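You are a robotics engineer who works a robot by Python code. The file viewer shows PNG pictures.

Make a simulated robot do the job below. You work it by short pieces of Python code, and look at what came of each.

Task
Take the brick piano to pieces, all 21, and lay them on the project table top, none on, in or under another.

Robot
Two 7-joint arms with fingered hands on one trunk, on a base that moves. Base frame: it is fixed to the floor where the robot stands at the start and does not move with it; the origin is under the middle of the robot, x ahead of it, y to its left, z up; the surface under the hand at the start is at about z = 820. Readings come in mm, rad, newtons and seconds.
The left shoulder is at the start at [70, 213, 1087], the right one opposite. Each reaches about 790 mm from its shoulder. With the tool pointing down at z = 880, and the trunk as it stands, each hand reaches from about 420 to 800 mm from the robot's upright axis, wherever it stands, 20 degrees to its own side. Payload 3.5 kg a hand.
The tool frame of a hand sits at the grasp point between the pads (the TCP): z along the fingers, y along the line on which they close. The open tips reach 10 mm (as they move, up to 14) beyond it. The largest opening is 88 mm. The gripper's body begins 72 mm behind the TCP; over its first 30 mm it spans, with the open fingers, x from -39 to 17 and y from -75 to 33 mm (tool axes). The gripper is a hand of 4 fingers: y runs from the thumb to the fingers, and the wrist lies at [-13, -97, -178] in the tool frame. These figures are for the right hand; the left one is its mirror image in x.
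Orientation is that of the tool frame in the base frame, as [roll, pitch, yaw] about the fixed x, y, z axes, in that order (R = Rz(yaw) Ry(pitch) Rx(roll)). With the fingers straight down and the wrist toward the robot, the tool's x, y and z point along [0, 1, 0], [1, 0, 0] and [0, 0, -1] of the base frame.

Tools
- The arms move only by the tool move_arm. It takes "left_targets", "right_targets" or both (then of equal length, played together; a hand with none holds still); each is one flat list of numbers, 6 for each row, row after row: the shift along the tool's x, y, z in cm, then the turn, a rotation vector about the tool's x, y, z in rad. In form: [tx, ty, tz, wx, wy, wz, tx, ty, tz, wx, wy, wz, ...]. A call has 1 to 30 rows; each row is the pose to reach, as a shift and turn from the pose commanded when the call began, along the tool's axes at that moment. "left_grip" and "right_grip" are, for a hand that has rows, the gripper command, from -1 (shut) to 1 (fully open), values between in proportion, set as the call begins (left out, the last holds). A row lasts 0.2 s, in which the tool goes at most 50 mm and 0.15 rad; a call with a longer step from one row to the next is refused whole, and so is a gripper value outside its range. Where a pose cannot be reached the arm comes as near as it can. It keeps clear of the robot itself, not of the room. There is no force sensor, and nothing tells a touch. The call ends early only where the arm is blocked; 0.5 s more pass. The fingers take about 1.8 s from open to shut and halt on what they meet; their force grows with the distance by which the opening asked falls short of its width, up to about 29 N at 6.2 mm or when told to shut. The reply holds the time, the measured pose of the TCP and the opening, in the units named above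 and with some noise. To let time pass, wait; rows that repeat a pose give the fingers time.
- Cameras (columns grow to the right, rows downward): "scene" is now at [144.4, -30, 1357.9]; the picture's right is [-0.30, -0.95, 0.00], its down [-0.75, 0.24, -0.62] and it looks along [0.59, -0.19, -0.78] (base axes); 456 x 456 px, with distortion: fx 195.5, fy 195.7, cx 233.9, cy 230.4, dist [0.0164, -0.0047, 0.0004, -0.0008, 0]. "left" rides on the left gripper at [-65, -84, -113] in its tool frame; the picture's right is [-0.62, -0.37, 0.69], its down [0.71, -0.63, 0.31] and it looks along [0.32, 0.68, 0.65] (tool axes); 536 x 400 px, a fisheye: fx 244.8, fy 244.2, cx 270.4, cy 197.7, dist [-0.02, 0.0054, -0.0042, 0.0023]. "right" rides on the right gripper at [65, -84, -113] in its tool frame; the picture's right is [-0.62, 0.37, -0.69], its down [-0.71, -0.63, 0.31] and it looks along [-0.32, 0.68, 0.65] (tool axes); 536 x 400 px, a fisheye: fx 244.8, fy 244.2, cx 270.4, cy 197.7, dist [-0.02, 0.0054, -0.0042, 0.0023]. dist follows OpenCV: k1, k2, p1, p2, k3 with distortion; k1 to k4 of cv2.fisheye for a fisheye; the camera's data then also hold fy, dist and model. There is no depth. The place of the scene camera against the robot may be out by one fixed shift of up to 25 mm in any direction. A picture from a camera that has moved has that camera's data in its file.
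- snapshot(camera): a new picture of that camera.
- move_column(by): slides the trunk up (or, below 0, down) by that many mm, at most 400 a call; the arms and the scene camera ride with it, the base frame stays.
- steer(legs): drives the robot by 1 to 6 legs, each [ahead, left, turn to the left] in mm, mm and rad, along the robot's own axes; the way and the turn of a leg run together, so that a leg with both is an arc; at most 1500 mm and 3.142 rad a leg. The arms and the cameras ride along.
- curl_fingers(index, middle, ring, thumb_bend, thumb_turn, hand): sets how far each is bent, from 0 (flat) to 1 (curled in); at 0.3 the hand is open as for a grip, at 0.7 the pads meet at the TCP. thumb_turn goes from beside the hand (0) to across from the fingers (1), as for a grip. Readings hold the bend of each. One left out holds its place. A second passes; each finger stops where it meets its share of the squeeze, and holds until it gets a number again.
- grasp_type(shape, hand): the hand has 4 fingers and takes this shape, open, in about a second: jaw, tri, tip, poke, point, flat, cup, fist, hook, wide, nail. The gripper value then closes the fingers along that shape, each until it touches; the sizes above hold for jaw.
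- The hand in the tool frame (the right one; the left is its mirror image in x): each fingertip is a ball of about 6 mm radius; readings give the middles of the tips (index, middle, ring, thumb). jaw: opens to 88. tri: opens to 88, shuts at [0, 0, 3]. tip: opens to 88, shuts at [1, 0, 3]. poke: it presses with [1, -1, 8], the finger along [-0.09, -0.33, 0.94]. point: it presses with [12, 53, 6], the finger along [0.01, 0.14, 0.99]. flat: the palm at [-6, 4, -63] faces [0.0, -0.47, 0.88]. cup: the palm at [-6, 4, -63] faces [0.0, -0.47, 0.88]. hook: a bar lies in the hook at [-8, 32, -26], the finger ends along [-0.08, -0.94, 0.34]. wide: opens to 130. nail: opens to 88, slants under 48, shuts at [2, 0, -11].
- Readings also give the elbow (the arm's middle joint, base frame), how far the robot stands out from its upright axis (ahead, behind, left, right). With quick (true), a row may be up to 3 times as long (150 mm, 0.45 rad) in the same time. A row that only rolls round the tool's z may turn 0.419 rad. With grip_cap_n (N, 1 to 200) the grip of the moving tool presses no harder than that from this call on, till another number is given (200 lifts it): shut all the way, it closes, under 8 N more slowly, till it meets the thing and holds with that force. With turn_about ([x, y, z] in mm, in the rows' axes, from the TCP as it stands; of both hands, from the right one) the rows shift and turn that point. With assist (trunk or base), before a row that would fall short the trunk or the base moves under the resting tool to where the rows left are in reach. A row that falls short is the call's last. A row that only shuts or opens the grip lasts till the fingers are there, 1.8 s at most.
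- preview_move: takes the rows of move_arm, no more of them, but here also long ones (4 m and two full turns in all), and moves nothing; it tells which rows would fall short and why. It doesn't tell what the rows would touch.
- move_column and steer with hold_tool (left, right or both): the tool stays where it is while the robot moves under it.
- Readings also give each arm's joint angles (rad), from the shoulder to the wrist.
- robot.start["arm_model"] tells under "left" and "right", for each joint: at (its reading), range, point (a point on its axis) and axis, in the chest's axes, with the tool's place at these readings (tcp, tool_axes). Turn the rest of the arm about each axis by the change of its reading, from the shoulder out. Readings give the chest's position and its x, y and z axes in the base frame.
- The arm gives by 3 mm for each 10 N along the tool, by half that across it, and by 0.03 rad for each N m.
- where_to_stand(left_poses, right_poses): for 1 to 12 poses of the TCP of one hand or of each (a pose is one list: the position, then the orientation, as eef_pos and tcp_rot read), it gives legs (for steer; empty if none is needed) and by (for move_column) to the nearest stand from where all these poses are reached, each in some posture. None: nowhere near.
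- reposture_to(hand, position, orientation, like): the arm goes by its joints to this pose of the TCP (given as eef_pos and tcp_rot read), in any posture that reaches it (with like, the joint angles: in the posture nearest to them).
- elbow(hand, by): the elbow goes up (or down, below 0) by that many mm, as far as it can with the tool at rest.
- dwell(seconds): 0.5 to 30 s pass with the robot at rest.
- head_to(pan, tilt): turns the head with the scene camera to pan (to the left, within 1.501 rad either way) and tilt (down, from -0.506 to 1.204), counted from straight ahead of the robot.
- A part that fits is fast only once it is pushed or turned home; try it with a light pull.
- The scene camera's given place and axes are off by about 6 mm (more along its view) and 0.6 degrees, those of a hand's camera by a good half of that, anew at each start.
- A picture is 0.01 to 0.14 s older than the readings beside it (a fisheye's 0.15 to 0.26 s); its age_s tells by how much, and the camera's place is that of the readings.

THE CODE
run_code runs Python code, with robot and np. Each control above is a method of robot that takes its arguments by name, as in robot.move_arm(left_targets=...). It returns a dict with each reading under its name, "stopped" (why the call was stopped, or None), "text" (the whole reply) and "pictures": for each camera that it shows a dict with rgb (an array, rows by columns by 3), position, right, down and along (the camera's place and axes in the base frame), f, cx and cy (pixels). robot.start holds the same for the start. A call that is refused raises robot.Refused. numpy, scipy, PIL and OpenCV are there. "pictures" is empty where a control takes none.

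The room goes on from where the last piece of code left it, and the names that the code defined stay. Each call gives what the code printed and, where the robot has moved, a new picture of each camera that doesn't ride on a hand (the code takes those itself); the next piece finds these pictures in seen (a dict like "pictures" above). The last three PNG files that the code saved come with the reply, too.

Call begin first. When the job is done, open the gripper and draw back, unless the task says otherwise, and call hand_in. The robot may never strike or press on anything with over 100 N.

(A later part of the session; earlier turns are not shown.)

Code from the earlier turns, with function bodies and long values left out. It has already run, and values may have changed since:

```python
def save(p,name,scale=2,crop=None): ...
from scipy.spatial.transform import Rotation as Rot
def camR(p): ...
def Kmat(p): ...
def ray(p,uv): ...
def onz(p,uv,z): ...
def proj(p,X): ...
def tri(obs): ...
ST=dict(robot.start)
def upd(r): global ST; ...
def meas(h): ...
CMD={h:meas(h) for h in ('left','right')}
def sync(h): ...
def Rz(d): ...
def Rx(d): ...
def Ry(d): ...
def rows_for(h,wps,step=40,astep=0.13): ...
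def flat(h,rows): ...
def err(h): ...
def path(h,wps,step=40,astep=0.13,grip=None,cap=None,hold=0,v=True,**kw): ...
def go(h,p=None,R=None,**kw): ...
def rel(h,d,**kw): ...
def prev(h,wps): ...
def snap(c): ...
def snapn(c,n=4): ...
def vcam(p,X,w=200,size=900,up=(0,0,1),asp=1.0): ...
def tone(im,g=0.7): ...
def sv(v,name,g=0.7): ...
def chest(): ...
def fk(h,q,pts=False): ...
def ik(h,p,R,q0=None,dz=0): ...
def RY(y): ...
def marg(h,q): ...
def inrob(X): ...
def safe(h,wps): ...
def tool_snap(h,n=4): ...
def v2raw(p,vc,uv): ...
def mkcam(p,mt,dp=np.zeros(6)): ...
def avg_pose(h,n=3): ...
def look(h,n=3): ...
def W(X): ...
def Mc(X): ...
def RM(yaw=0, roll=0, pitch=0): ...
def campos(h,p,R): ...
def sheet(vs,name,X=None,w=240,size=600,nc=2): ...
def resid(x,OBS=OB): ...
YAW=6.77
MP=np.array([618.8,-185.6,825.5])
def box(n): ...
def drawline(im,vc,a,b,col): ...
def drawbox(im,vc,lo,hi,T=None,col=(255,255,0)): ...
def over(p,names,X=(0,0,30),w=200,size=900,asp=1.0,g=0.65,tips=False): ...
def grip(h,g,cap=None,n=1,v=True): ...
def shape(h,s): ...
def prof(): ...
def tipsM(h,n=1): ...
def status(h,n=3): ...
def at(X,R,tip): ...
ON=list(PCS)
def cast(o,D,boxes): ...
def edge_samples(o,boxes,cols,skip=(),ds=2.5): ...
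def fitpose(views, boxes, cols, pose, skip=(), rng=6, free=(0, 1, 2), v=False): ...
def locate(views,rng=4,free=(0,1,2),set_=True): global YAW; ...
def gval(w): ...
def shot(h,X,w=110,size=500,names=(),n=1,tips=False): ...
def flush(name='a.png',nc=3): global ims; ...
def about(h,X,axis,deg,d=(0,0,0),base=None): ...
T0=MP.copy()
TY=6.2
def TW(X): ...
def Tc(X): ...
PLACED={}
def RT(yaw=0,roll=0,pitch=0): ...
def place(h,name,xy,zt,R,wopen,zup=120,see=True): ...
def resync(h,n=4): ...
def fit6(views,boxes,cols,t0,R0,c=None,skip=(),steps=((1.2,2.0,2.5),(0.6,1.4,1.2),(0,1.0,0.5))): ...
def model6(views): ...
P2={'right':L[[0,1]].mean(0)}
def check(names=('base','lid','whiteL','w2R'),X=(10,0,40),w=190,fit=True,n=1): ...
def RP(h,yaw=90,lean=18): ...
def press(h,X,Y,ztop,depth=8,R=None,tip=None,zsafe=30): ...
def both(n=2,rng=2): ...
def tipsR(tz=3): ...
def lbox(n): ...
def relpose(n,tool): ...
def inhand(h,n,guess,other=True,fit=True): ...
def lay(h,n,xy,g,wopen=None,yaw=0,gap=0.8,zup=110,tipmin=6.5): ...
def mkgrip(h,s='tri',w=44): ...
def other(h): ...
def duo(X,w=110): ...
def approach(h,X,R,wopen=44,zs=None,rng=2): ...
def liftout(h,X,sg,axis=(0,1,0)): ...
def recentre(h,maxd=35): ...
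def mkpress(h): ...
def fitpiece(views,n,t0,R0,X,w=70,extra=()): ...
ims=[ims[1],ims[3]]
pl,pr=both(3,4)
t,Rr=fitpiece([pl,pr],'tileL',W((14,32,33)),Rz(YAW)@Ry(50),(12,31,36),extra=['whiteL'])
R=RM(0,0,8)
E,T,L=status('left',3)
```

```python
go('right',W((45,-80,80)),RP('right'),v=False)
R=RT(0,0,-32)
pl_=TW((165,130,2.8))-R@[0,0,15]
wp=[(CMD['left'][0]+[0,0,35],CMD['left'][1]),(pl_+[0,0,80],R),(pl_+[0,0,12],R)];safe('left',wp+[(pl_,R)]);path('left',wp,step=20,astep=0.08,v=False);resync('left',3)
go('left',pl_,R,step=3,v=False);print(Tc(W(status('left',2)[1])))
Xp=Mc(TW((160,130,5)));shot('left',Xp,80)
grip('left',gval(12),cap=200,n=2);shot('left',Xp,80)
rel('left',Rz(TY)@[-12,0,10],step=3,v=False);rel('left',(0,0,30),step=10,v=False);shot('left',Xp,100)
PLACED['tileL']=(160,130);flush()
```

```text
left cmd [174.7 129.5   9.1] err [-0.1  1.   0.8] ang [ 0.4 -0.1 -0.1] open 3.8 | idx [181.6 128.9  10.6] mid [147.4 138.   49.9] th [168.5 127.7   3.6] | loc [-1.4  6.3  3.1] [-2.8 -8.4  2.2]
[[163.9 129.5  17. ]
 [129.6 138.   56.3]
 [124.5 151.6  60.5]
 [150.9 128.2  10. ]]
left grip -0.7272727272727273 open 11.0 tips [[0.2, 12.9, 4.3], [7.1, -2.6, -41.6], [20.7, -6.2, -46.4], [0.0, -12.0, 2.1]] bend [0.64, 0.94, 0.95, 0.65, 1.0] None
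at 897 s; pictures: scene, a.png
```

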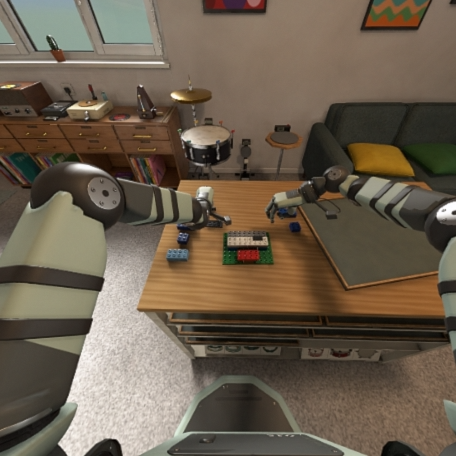

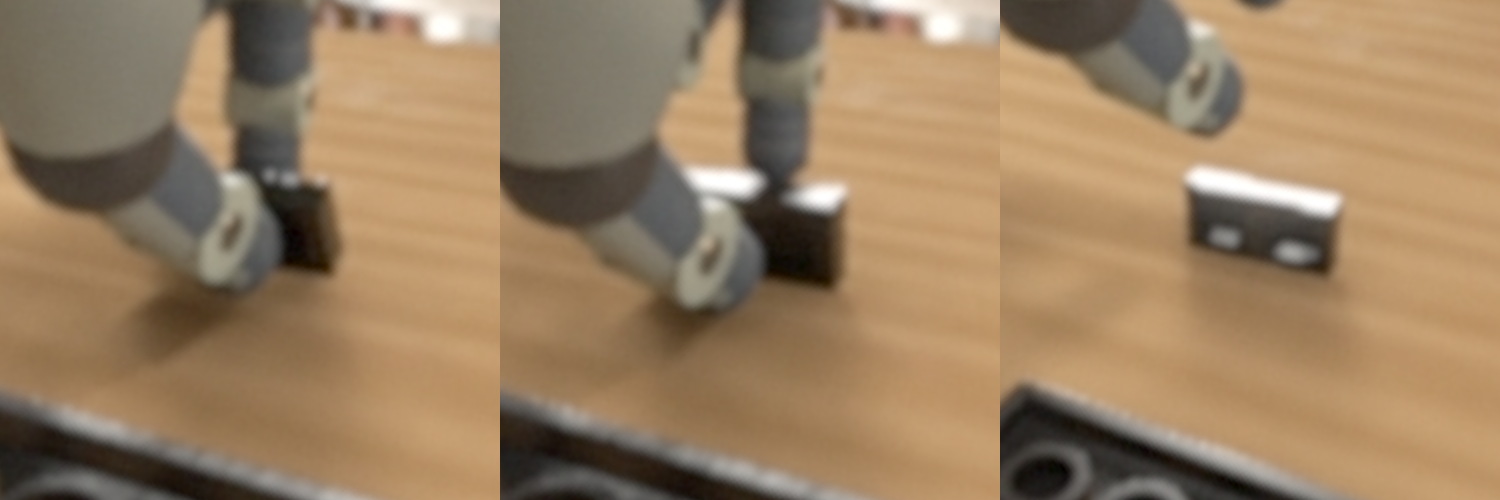

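```python
p=look('left',2);vc=vcam(p,W(Xp),100,500)
e=Tc(onz(vc,[(190,248),(330,273)],T0[2]));print(e);c=e.mean(0)
R=RT(0,0,-8);tip=np.array([0,21,3.])
grip('left',gval(30),n=2,v=False)
f=lambda dx,z:(TW((c[0]+dx,c[1],z))-R@tip,R)
wp=[f(18,45),f(18,17.5)];safe('left',wp);path('left',wp,step=10,astep=0.1,v=False)
path('left',[f(3,17.5)],step=2,v=False);shot('left',Xp,100)
rel('left',(0,0,40),step=10,v=False);shot('left',Xp,100);flush(nc=2)
```

```text
[[162.8 145.    0. ]
 [165.8 114.9   0. ]]
at 906 s; pictures: scene, a.png
```

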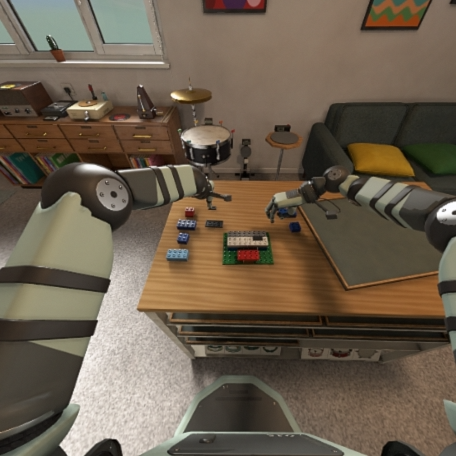

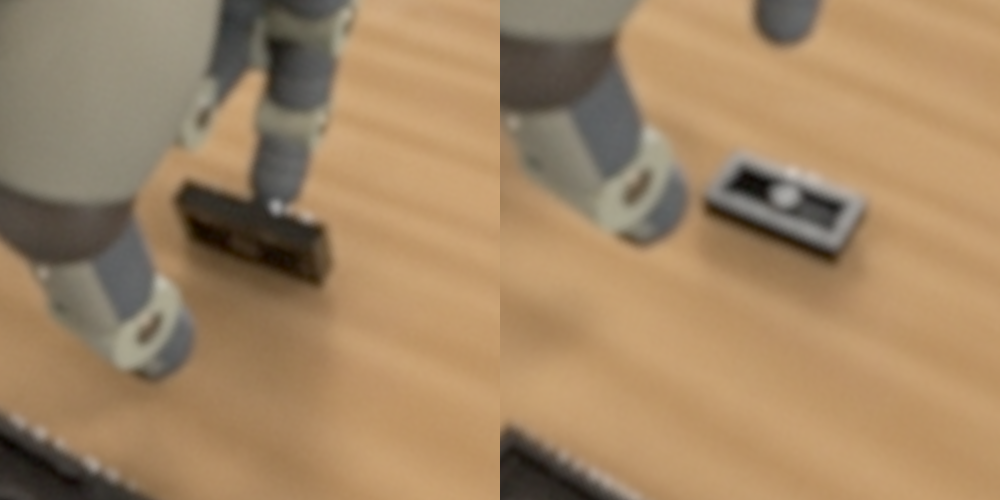

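```python
go('left',W((30,90,100)),RM(-50,-10),v=False)
mkpress('left');mkgrip('right','tip',24)
R=RM(0,0,13)
approach('right',(8,-31.8,38),R,zs=75,wopen=24)
both(2,6)
press('left',38.5,15.9,25.4,6,zsafe=30)
R=RM(0,0,13)
approach('right',(8,-31.8,38),R,zs=62,wopen=24);both(2,4)
R=RM(0,0,13)
go('right',at((8,-31.8,44),R,(0,0,3)),R,step=6,v=False);E,T,L=status('right',3)
go('right',at(np.array((8,-31.8,37.3))-E,R,(0,0,3)),R,step=3,v=False);status('right',2);duo((8,-31,36),70)
grip('right',gval(6),cap=20,n=3);status('right',2);duo((8,-31,36),70);flush(nc=2)
```

```text
[[-4.6, 8.5, 3.8], [8.6, 7.7, 3.1], [21.3, -6.1, -45.9], [-5.7, -2.2, -35.7]] [0.68, 0.69, 0.95, 1.0, 1.0]
right tip 79.4 [[1.4, 45.1, 3.6], [-7.8, -3.1, -37.5], [-21.1, -6.6, -46.2], [0.7, -46.1, 2.2]] [0.33, 0.91, 0.95, 0.33, 0.97]
right grip -0.4545454545454546 open 24.1 tips [[0.5, 17.9, 2.9], [-7.2, -4.8, -39.1], [-21.1, -6.6, -46.2], [0.5, -19.2, 2.6]] bend [0.59, 0.93, 0.95, 0.59, 1.0] None
model moved [-2.2  0.5  0. ] yaw 0.57 score 0.47 pose [605.27, -194.36, 7.93, 826.5]
left cmd [36.8 24.3 26.6] err [0.9 0.9 5.1] ang [-0.3 -0.8 -0.4] open 25.4 | idx [32.6 16.4 30.8] mid [46.7 16.3 31.5] th [31.7 38.5 64.8] | loc [-5.1  8.1  3.6] [ -5.7  -2.2 -35.7]
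model moved [-0.6  0.8  0. ] yaw -0.01 score 0.31 pose [604.57, -193.61, 7.92, 826.5]
right cmd [  8.7 -31.8  46.9] err [-0.4 -0.1  0.5] ang [ 0.1 -0.  -0.1] open 24.9 | idx [ 25.  -31.4  40.6] mid [ 12.3 -39.1  86.6] th [-10.4 -32.9  49.7] | loc [ 0.5 17.9  2.9] [ -1.1 -18.7   1.9]
right cmd [  9.1 -31.7  39.7] err [ 1.1  0.3 -0.9] ang [ 0.1 -0.1 -0.2] open 24.1 | idx [ 26.9 -31.6  31.4] mid [ 14.2 -38.6  78. ] th [ -8.5 -32.4  41.1] | loc [-0.2 17.9  3.5] [ -1.1 -18.7   1.9]
right grip -0.8636363636363636 open 12.5 tips [[2.5, 8.3, 2.2], [-7.2, -3.2, -49.1], [-21.5, -5.7, -53.8], [-0.3, -15.9, 2.0]] bend [0.69, 1.0, 1.0, 0.61, 1.0] None
right cmd [  9.1 -31.7  39.7] err [-0.9  0.5 -0.4] ang [ 0.1 -0.  -0.2] open 12.5 | idx [ 15.8 -28.8  35.3] mid [ 16.2 -38.4  87.5] th [ -7.7 -31.5  40.9] | loc [2.5 8.3 2.2] [ -0.3 -15.9   2. ]
at 949 s; pictures: scene, a.png
```

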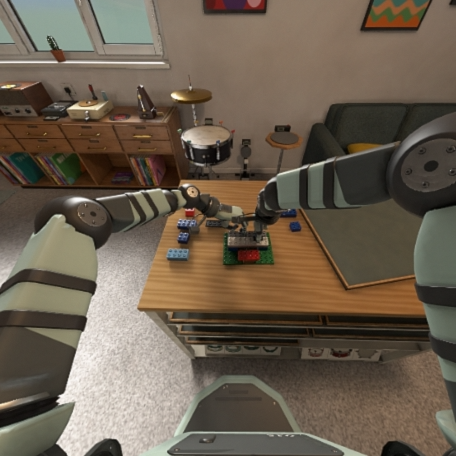

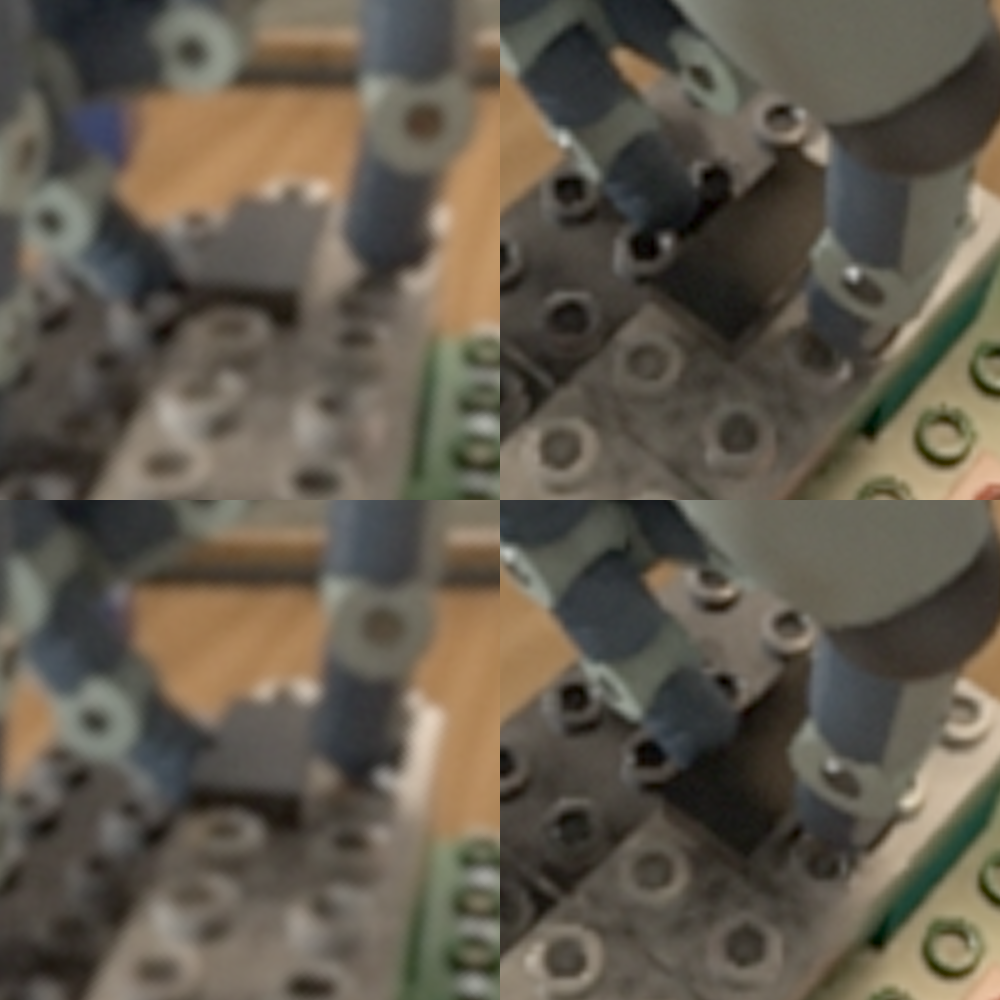

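```python
pl,pr=both(1,4)
b0=CMD['right'];g0=relpose('tileR',b0);E,T,L=status('right',2);piv=T[0]
for a in (7,14):
    go('right',*about('right',piv,(0,1,0),a,(0,0,a/10),base=b0),astep=0.06,v=False);print(a);status('right',1);duo((8,-31,38),70)
flush(nc=2)
```

```text
model moved [-1.7 -1.   0. ] yaw 0.23 score 0.39 pose [603.02, -194.87, 8.16, 826.5]
right cmd [ 10.7 -30.7  39.7] err [-0.9  0.5 -0.4] ang [ 0.1 -0.  -0.2] open 12.5 | idx [ 17.8 -28.5  35.2] mid [ 17.8 -37.4  87.6] th [ -6.2 -30.4  41. ] | loc [1.8 8.8 2.2] [ -0.3 -15.9   2. ]
7
right cmd [ 11.3 -30.7  41.3] err [ 0.9 -0.2 -0.7] ang [ 0.1 -0.8 -0.3] open 11.4 | idx [ 18.2 -28.7  35.5] mid [ 25.4 -38.2  87.7] th [ -4.1 -30.9  42.4] | loc [2.3 7.3 2.9] [ -0.1 -16.    3.7]
14
right cmd [ 12.  -30.7  42.7] err [ 0.4  1.2 -0.9] ang [ 0.5  0.  -0. ] open 10.3 | idx [ 19.2 -27.3  34.8] mid [ 31.9 -37.   86.6] th [ -0.9 -29.8  46.5] | loc [2.3 9.2 3.2] [ -0.2 -14.    1.9]
at 957 s; pictures: scene, a.png
```

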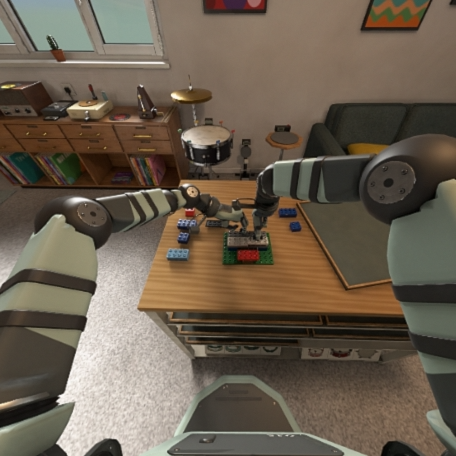

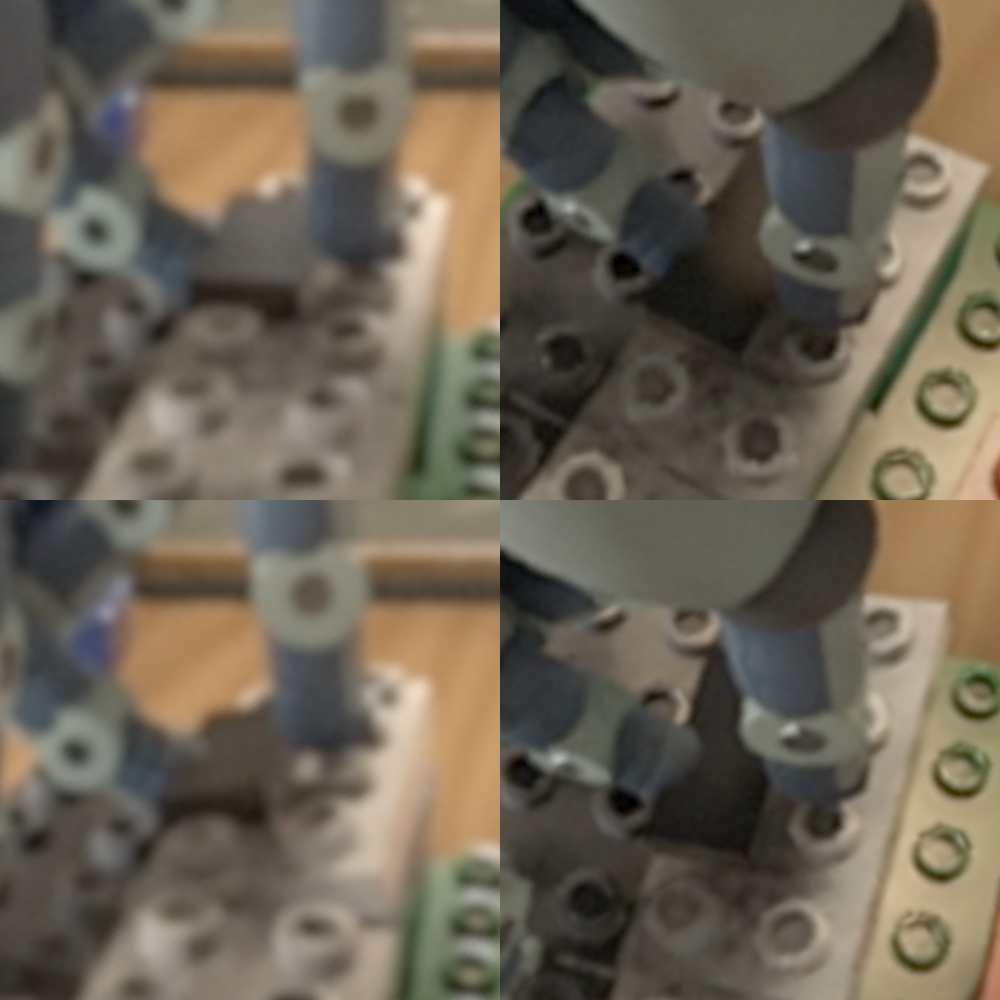

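```python
check(('base','whiteL','whiteR','greyR','tileR'),(5,-30,28),130,fit=False,n=2);
shot('left',(5,-30,28),130,750,n=2);shot('right',(5,-30,28),130,750,n=2);flush(nc=2)
```

```text
left [[35.9, 17.4, 31.7], [47.6, 19.3, 30.9], [33.9, 36.4, 65.5]]
right [[19.0, -28.0, 36.4], [32.5, -36.9, 89.7], [-1.4, -29.1, 48.1]]
at 961 s; pictures: scene, a.png
```

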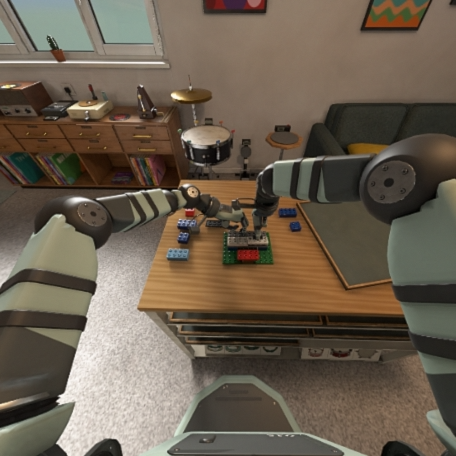

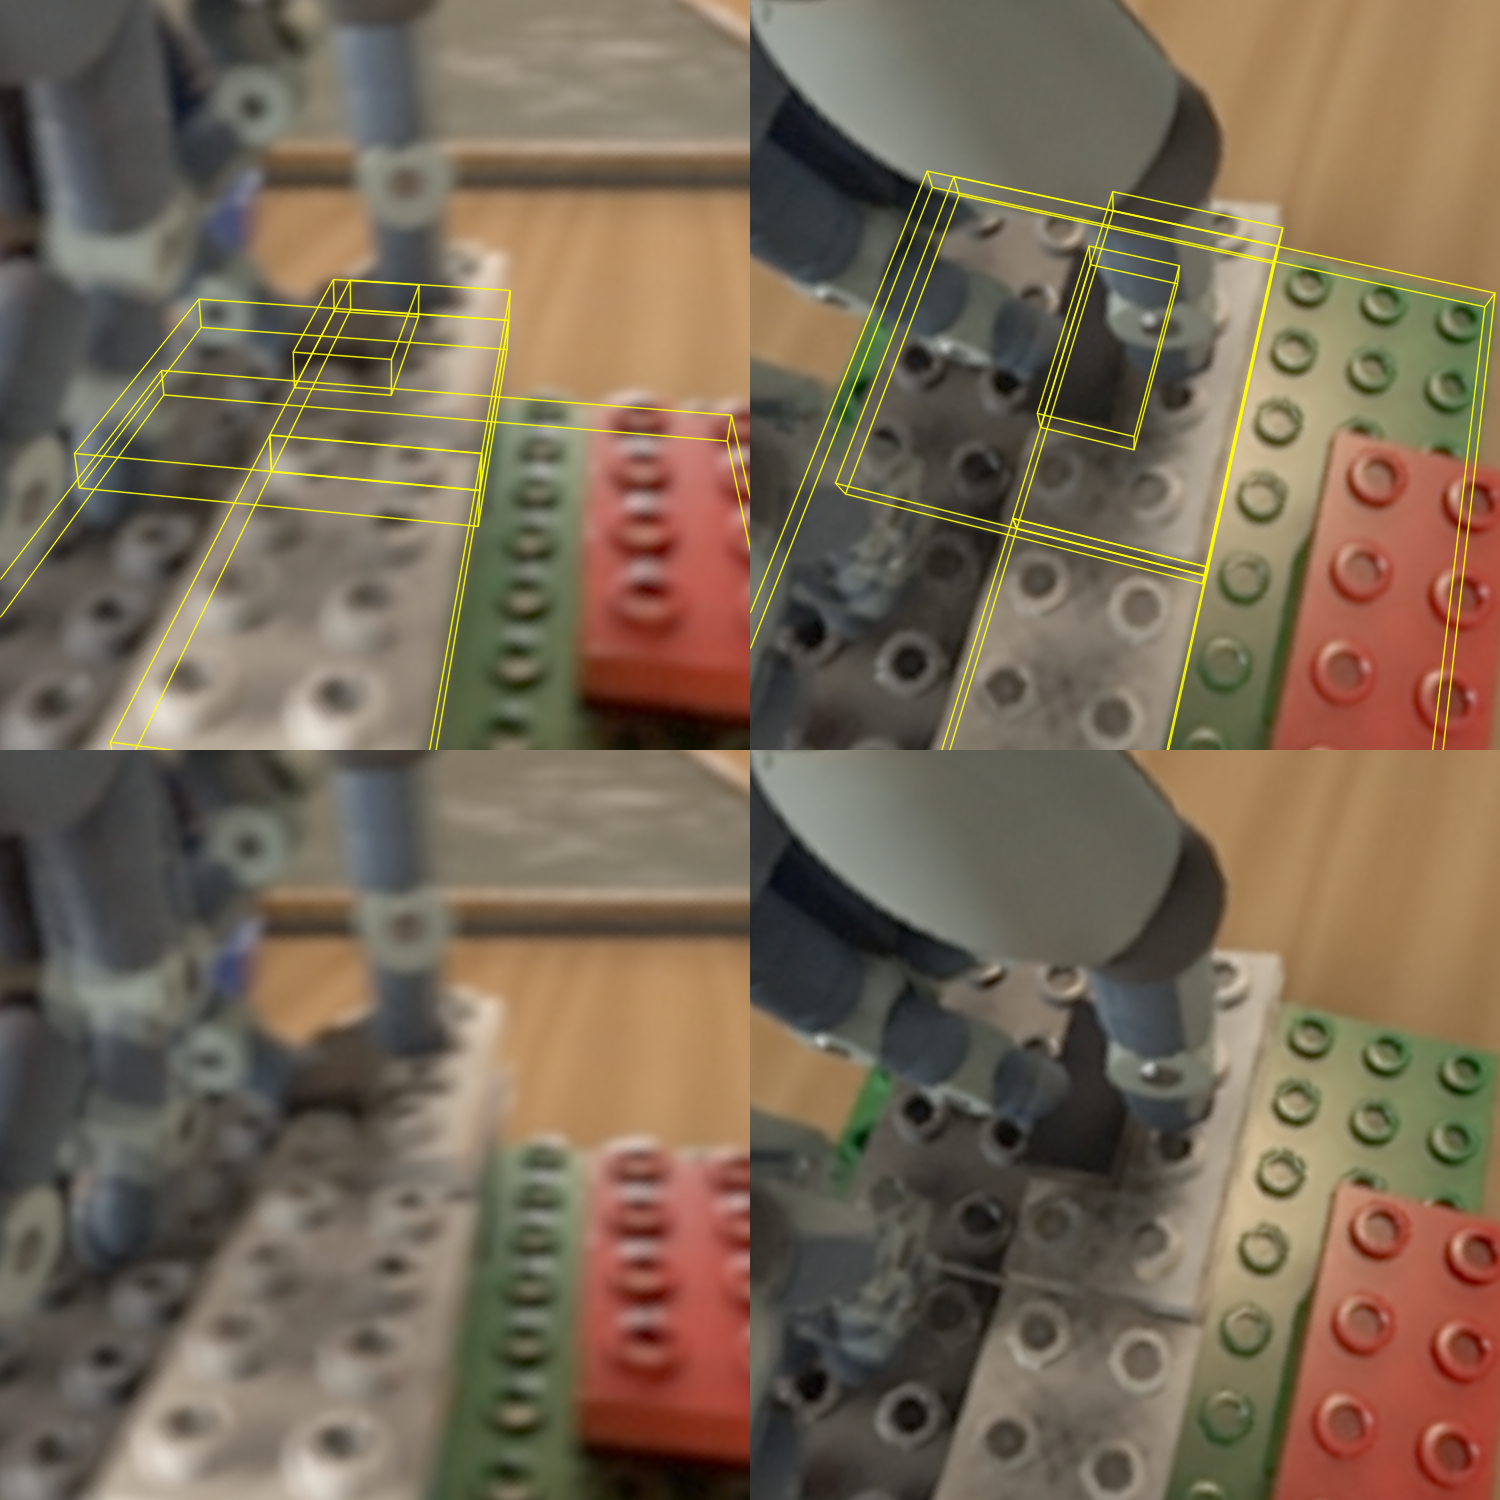

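```python
b1=CMD['right']
for dz,a in ((3,0),(6,-2),(11,-6)):
    go('right',*about('right',(10,-31,40),(0,1,0),a,(0,0,dz),base=b1),step=1.5,astep=0.06,v=False);print(dz);status('right',1);duo((5,-31,38),100)
flush(nc=2)
```

```text
3
right cmd [ 12.  -30.7  45.7] err [-0.7  1.2 -2.2] ang [0.5 0.1 0. ] open 11.7 | idx [ 19.8 -30.4  35.7] mid [ 32.5 -37.5  89.1] th [ -1.4 -29.8  47.6] | loc [-0.9 11.1  3.1] [ -0.3 -13.2   2.2]
6
right cmd [ 11.9 -30.7  48.8] err [-0.5 -0.2  0.1] ang [ 0.1 -0.2 -0.2] open 15.0 | idx [ 19.4 -30.5  42.4] mid [ 30.7 -38.8  95.3] th [ -1.9 -30.2  52.8] | loc [ 0.5 10.   2.5] [  0.7 -13.7   2.1]
11
right cmd [ 11.7 -30.7  53.9] err [-0.4  1.4  0.8] ang [-0.1  0.1 -0.2] open 15.0 | idx [ 19.8 -28.9  48.8] mid [ 27.6 -36.9 102.3] th [ -2.2 -28.5  57.7] | loc [ 0.5 10.   2.5] [  0.7 -13.7   2.1]
at 969 s; pictures: scene, a.png
```

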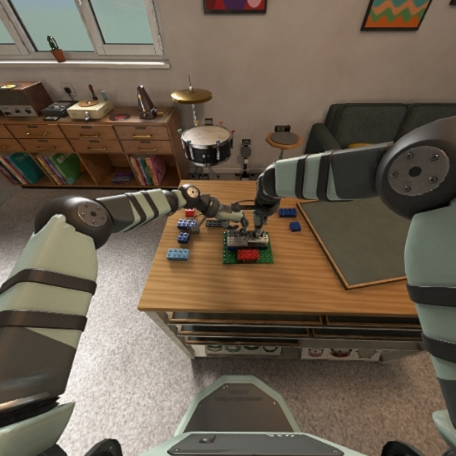

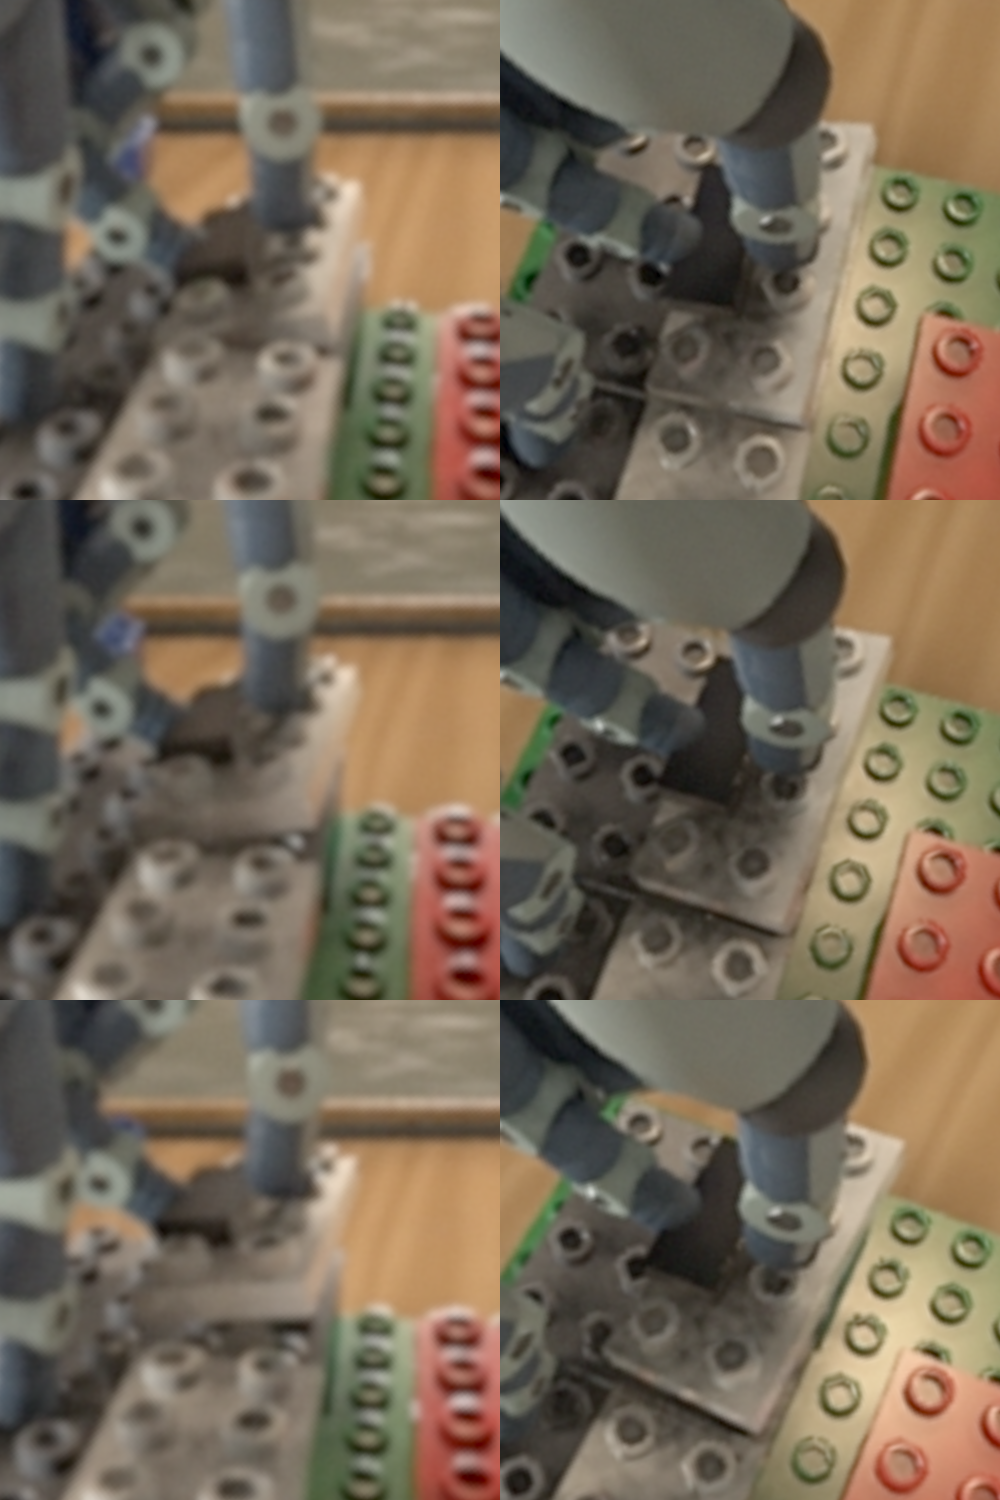

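```python
rel('right',(0,0,15),step=4,v=False)
gw=relpose('whiteR',b0)
p=look('right',2);o=look('left',2)
t=p['tcp']+p['R']@gw[0];R=p['R']@gw[1]
wl,wh=lbox('whiteR');tl=(np.array([0,-15.9,6.36]),np.array([15.9,15.9,12.72]))
t,R,sc=fit6([p,o],[(wl,wh),tl],['w','k'],t,R)
g=(p['R'].T@(t-p['tcp']),p['R'].T@R);print(g[0]-gw[0],np.degrees(Rot.from_matrix(gw[1].T@g[1]).as_rotvec()),sc)
for v in (p,o):
    vc=vcam(v,t+R@[0,0,8],100,700);im=np.ascontiguousarray(tone(vc['rgb'],0.6));drawbox(im,vc,wl,wh,T=lambda X:X@R.T+t);drawbox(im,vc,*tl,T=lambda X:X@R.T+t);ims.append(im)
flush(nc=2)
for xy in ((-145,-30),(-130,-30),(120,-40)):
    print(xy,[round(ik('right',TW((*xy,15)),RT(0,0,a))[1]) for a in (13,30)],[round(ik('left',TW((xy[0],xy[1]+32,15)),RT(-y,-22,0))[1]) for y in (90,70,50)])
```

```text
[0.8 1.9 0.4] [ 1.5  0.9 -1.5] 0.31306783332220045
(-145, -30) [0, 0] [0, 0, 0]
(-130, -30) [0, 0] [0, 0, 0]
(120, -40) [0, 35] [44, 17, 0]
at 972 s; pictures: scene, a.png
```

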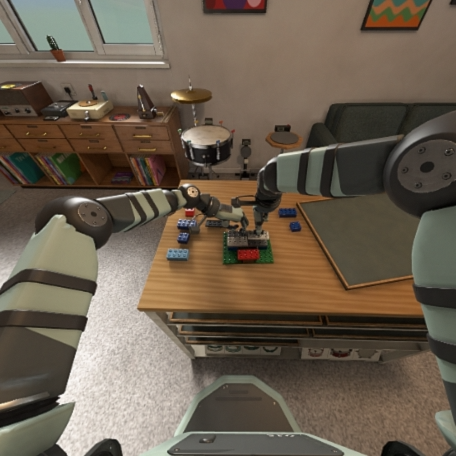

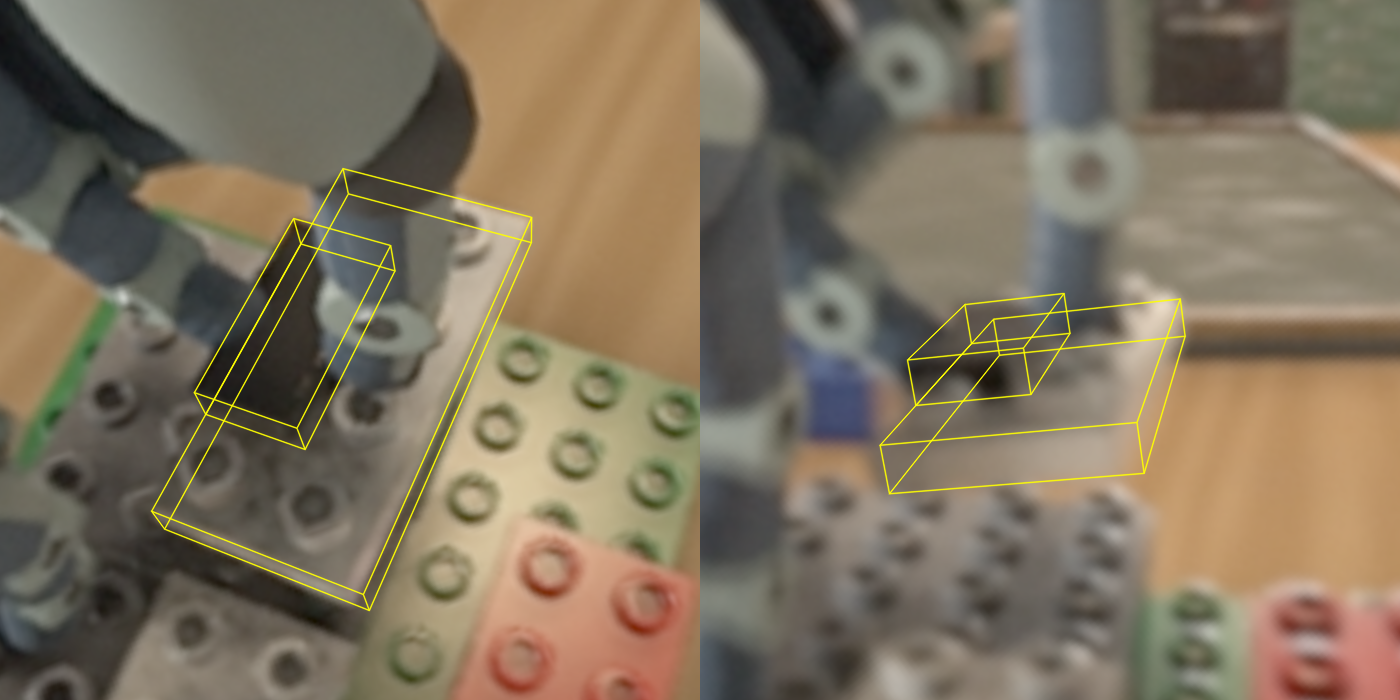

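```python
ON.remove('whiteR');ON.remove('tileR')
rel('left',(0,0,40),step=6,v=False);go('left',W((0,70,90)),RP('left'),v=False)
xy=(-145,-30)
R=Rz(TY)@g[1].T;p_=TW((*xy,0.2))-R@g[0];pu=p_+[0,0,70]
wp=[(CMD['right'][0]+[0,0,10],CMD['right'][1]),(pu,R),(p_+[0,0,10],R)];safe('right',wp+[(p_,R)]);path('right',wp,step=20,astep=0.08,v=False);resync('right',3)
go('right',p_,R,step=3,v=False)
# work frame now = the white plate on the table
SAVE=(MP.copy(),YAW,list(ON))
MP[:]=TW((*xy,0));YAW=TY
status('right',2)
RL=RM(-90,-22)
wp=[(at((0,60,70),RL,P2['left']),RL),(at((0,27,30),RL,P2['left']),RL)];safe('left',wp+[(at((0,26,10),RL,P2['left']),RL)]);path('left',wp,step=20,v=False);resync('left',3);status('left',1)
p=look('right',2);o=look('left',2)
ps,sc=fitpose([p,o],[(wl,wh),tl],['w','k'],[MP[0],MP[1],YAW,MP[2]],rng=2,free=(0,1,2,3));print(Mc([ps[0],ps[1],ps[3]]),ps[2]-YAW,sc)
for v in (p,o):
    vc=vcam(v,W((0,5,10)),110,700);im=np.ascontiguousarray(tone(vc['rgb'],0.6));drawbox(im,vc,wl,wh);drawbox(im,vc,*tl);ims.append(im)
flush(nc=2)
```

```text
right cmd [ 8.7  0.8 15.4] err [ 0.6  1.9 -0.7] ang [-0.2 -0.2 -0.2] open 15.6 | idx [18.5  3.3 10.2] mid [18.  -3.1 64.5] th [-4.6  3.3 15.5] | loc [ 0.5 10.   2.5] [  0.7 -13.7   2.1]
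left cmd [-1.7 33.4 28.3] err [-0. -0.  0.] ang [ 0. -0. -0.] open 24.4 | idx [-7.5 24.8 28.4] mid [ 6.9 32.6 28.2] th [-7.6 48.8 60.5] | loc [-5.7  8.1  3.1] [ -5.7  -2.2 -35.7]
[ 0.8 -0.3  1. ] 1.3681059191534075 0.33634999794266107
at 988 s; pictures: scene, a.png
```

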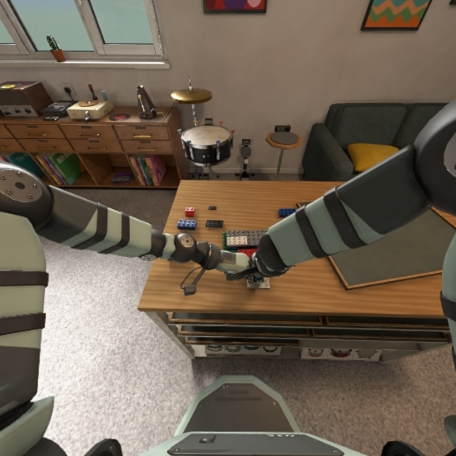

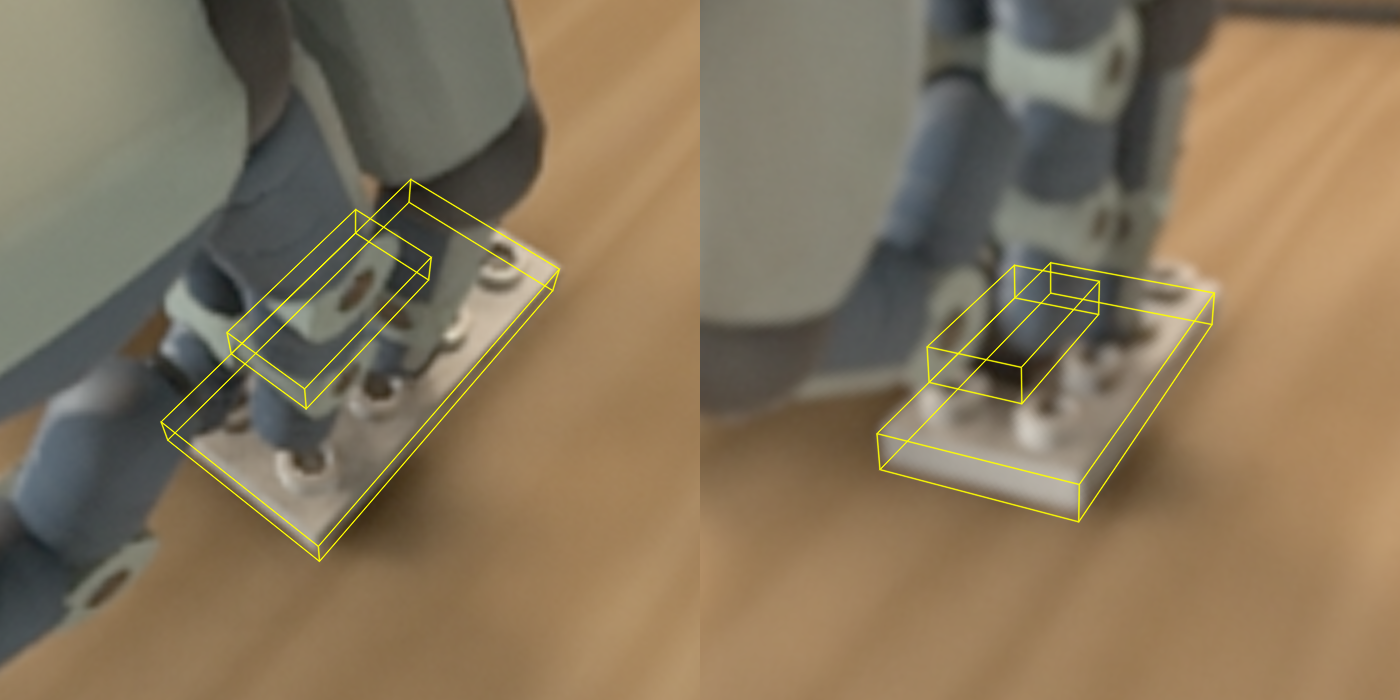

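```python
MP[:]=W((0.8,0,0));
upd(robot.curl_fingers(hand='left',index=0.68,middle=0.68));upd(robot.dwell(seconds=1.5));print(ST['left_fingertips'])
T=np.array(ST['left_fingertips']);assert abs(T[0,1]-T[1,1])<3
tp=T[:2].mean(0)
go('left',at((0,25.3,18),RL,tp),RL,step=4,v=False);status('left',1)
go('left',at((0,25.3,10),RL,tp),RL,step=3,v=False);status('left',2);E,T,L=status('right',2)
duo((0,5,12),80)
b0=CMD['right'];piv=T[0]
for a in (7,14):
    go('right',*about('right',piv,(0,1,0),a,(0,0,a/14),base=b0),astep=0.06,v=False);print(a);status('right',1);duo((0,5,12),80)
flush(nc=2)
```

```text
[[-5.7, 8.1, 3.1], [9.2, 5.8, 3.3], [21.3, -6.1, -45.9], [-5.7, -2.2, -35.7]]
left cmd [-1.8 32.9 18.4] err [0.2 1.  0.4] ang [-0.1  0.2  0.2] open 24.4 | idx [-7.2 25.2 19. ] mid [ 7.3 25.2 19.2] th [-7.2 49.3 51.1] | loc [-5.7  8.1  3.1] [ -5.7  -2.2 -35.7]
left cmd [-1.8 32.9 10.4] err [-1.2 -0.3  7.5] ang [-0.6 -0.1 -0.1] open 24.6 | idx [-8.2 24.4 18.1] mid [ 5.9 22.  18.1] th [-8.6 48.4 50. ] | loc [-5.3  7.8  3. ] [ -5.7  -2.2 -35.7]
right cmd [ 7.9  0.8 15.4] err [-0.9  1.7 -0.1] ang [-0.1 -0.4 -0.1] open 12.2 | idx [15.3  4.3 12. ] mid [15.5 -3.4 65.2] th [-6.9  3.3 16.1] | loc [1.7 8.8 1.5] [  0.9 -13.8   2.1]
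7
right cmd [ 8.4  0.8 16.8] err [-0.8  1.8 -1.4] ang [ 0.2 -1.  -0.2] open 12.2 | idx [14.9  4.9  9.8] mid [21.5 -3.7 63.9] th [-6.6  4.6 17.8] | loc [2.2 8.8 3. ] [  2.2 -14.2   2.1]
14
right cmd [ 9.   0.8 18.1] err [-0.7  1.1 -1.2] ang [ 0.5 -1.  -0.2] open 12.6 | idx [14.9  4.2 10.4] mid [28.1 -4.6 63.3] th [-5.5  3.9 21. ] | loc [2.2 8.8 3. ] [  2.2 -14.2   2.1]
at 1001 s; pictures: scene, a.png
```

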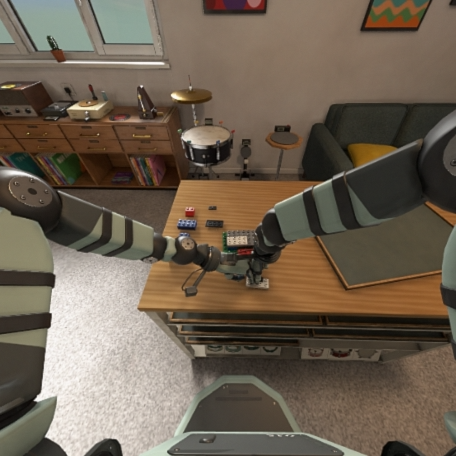

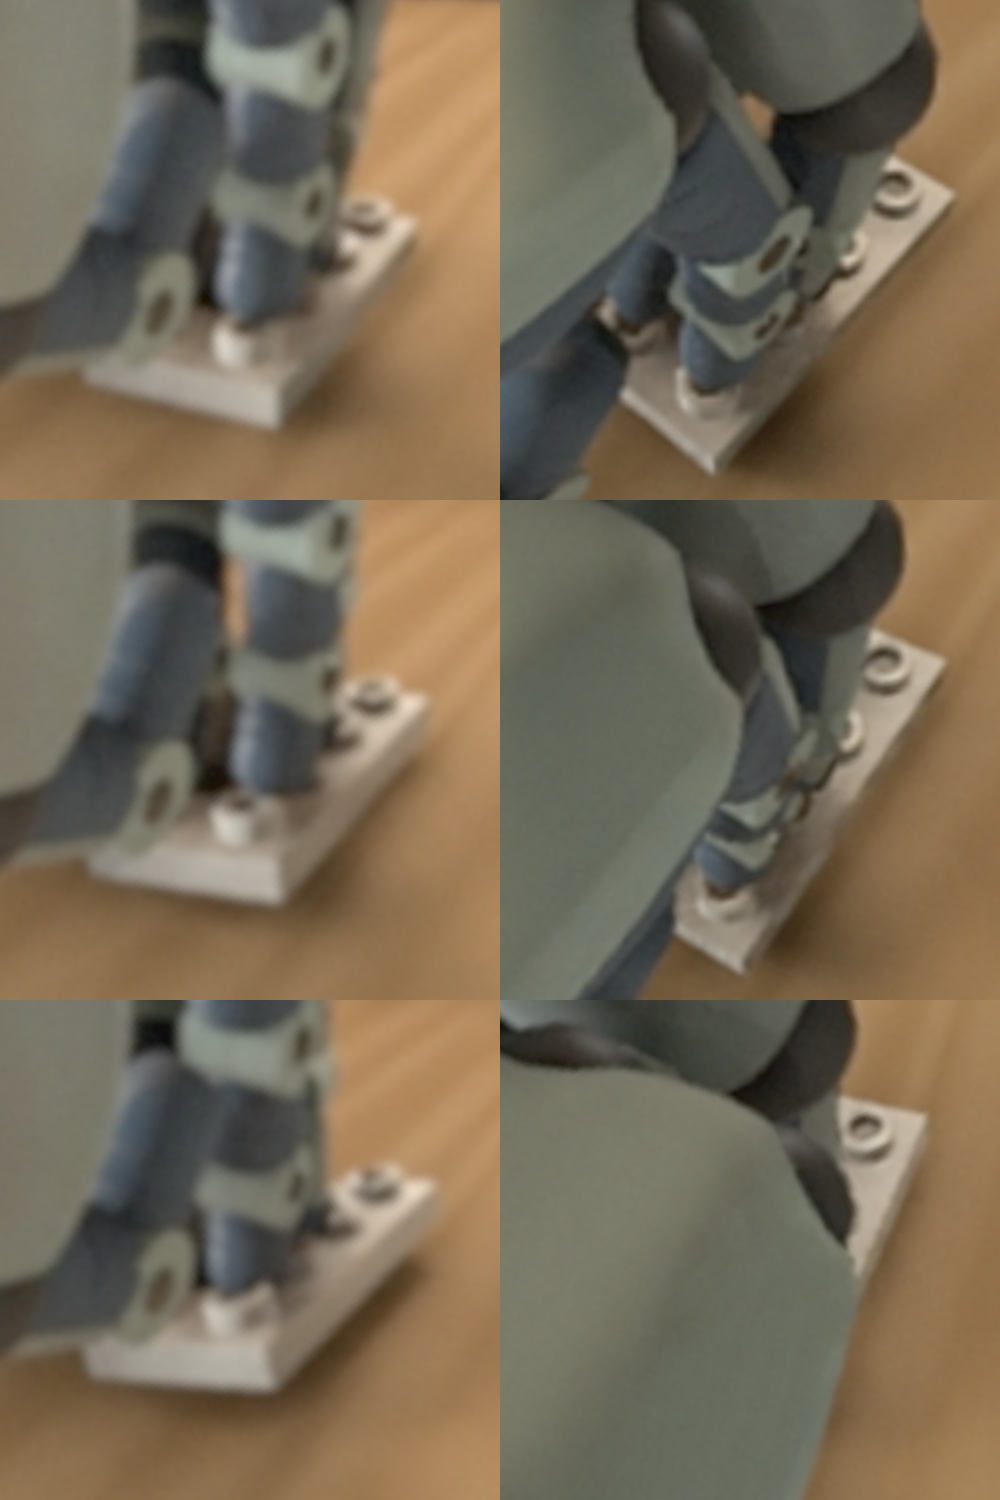

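```python
go('right',*b0,astep=0.06,v=False);status('left',1);E,T,L=status('right',2);duo((0,5,12),80)
for a in (-7,-14):
    go('right',*about('right',(-3,0,9),(0,1,0),a,(0,0,0),base=b0),astep=0.06,v=False);print(a);status('right',1);duo((0,5,12),80)
flush(nc=2)
```

```text
left cmd [-1.8 32.9 10.4] err [-1.4 -0.7  6.9] ang [-0.7 -0.1 -0. ] open 24.9 | idx [-4.4 25.2 16.5] mid [ 7.4 21.6 17.4] th [-8.9 48.  49.4] | loc [-1.3  6.2  3.4] [ -5.7  -2.2 -35.7]
right cmd [ 7.9  0.8 15.4] err [ 0.   2.1 -0.3] ang [-0.1 -0.1  0.2] open 12.3 | idx [16.1  4.7 11.7] mid [16.7 -3.1 64.9] th [-6.6  4.4 16.5] | loc [1.7 8.7 1.6] [  1.8 -14.5   1.6]
-7
right cmd [ 7.   0.8 16.7] err [0.2 1.9 0.5] ang [-0.3 -0.3  0.3] open 11.7 | idx [15.2  4.6 14.5] mid [ 9.6 -2.4 67.1] th [-7.4  4.2 16.8] | loc [1.7 8.2 2. ] [  1.8 -14.5   1.6]
-14
right cmd [ 6.   0.8 17.9] err [-1.3  1.   0.9] ang [-0.   0.1  0.5] open 11.6 | idx [13.   3.7 17. ] mid [ 2.  -3.9 69.3] th [-9.7  3.2 16.7] | loc [1.7 8.2 2. ] [  1.8 -14.5   1.6]
at 1010 s; pictures: scene, a.png
```

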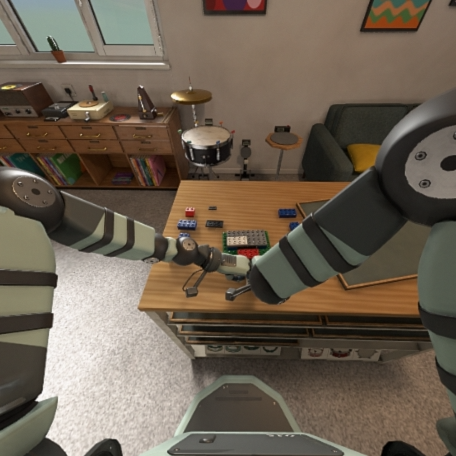

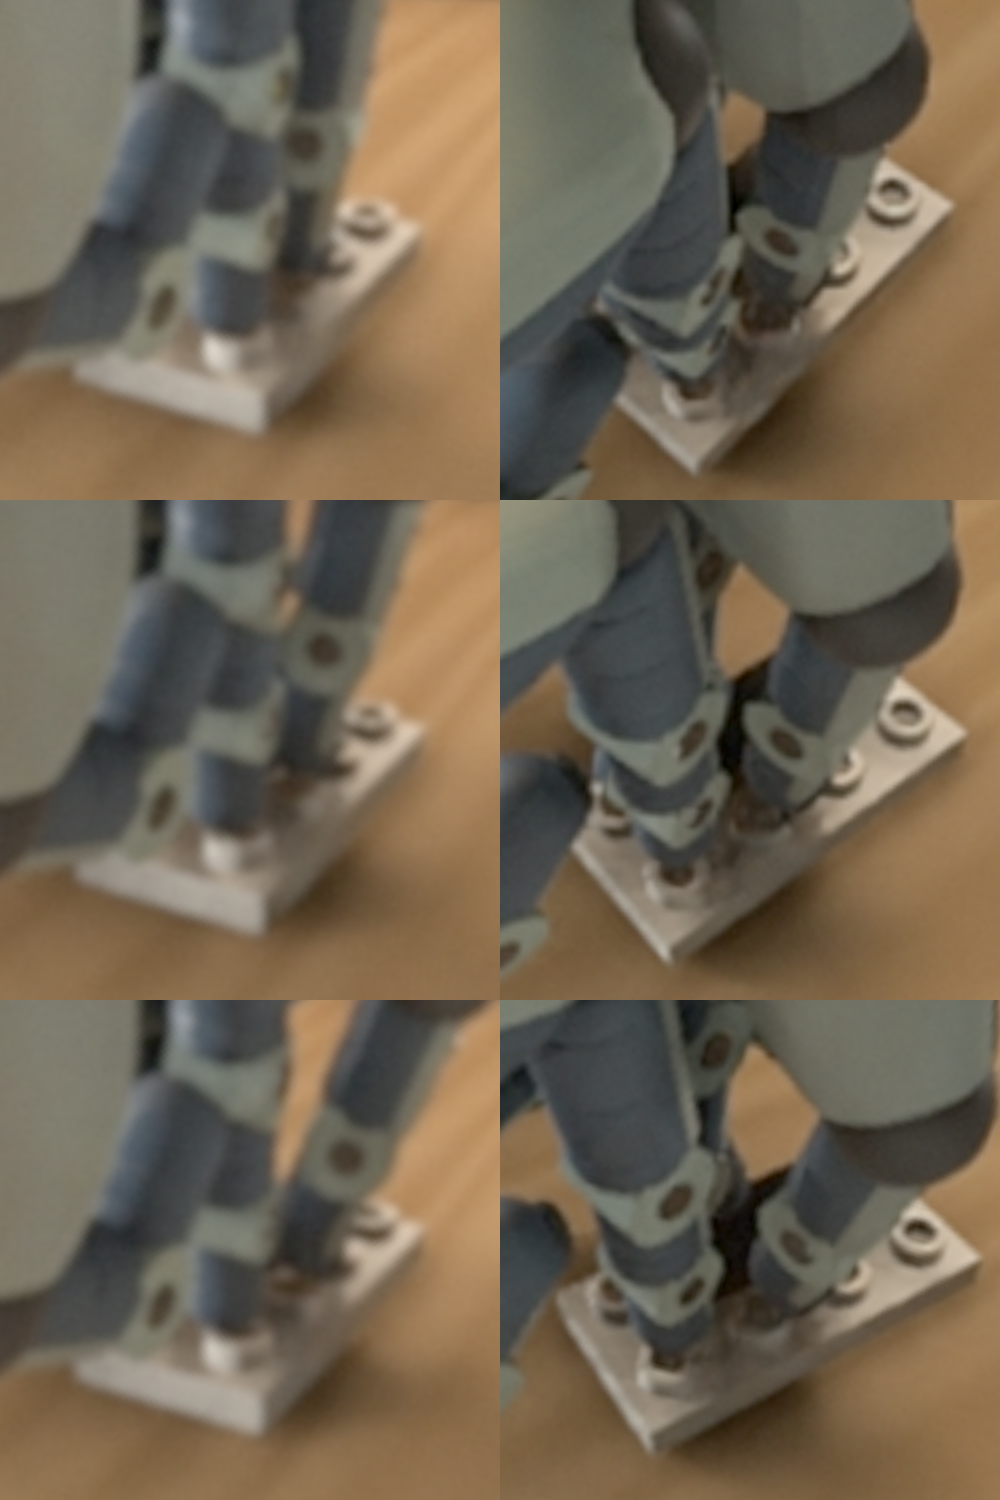

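```python
go('right',*about('right',(-3,0,9),(0,1,0),-20,(0,0,0.5),base=b0),astep=0.06,v=False);status('right',1)
path('left',[(CMD['left'][0]+[0,0,12],CMD['left'][1]),(at((40,45,50),RL,tp),RL)],step=6,v=False)
shot('left',(0,0,12),80,700,n=2);shot('right',(0,0,12),80,700,n=2);flush(nc=2)
```

```text
right cmd [ 5.1  0.8 19.3] err [-1.1  0.8  2.3] ang [0.1 0.2 0.3] open 11.7 | idx [12.3  3.4 20.7] mid [-4.  -4.3 71.6] th [-8.3  3.8 17.4] | loc [1.7 8.2 2. ] [  2.5 -12.6   2.5]
at 1017 s; pictures: scene, a.png
```

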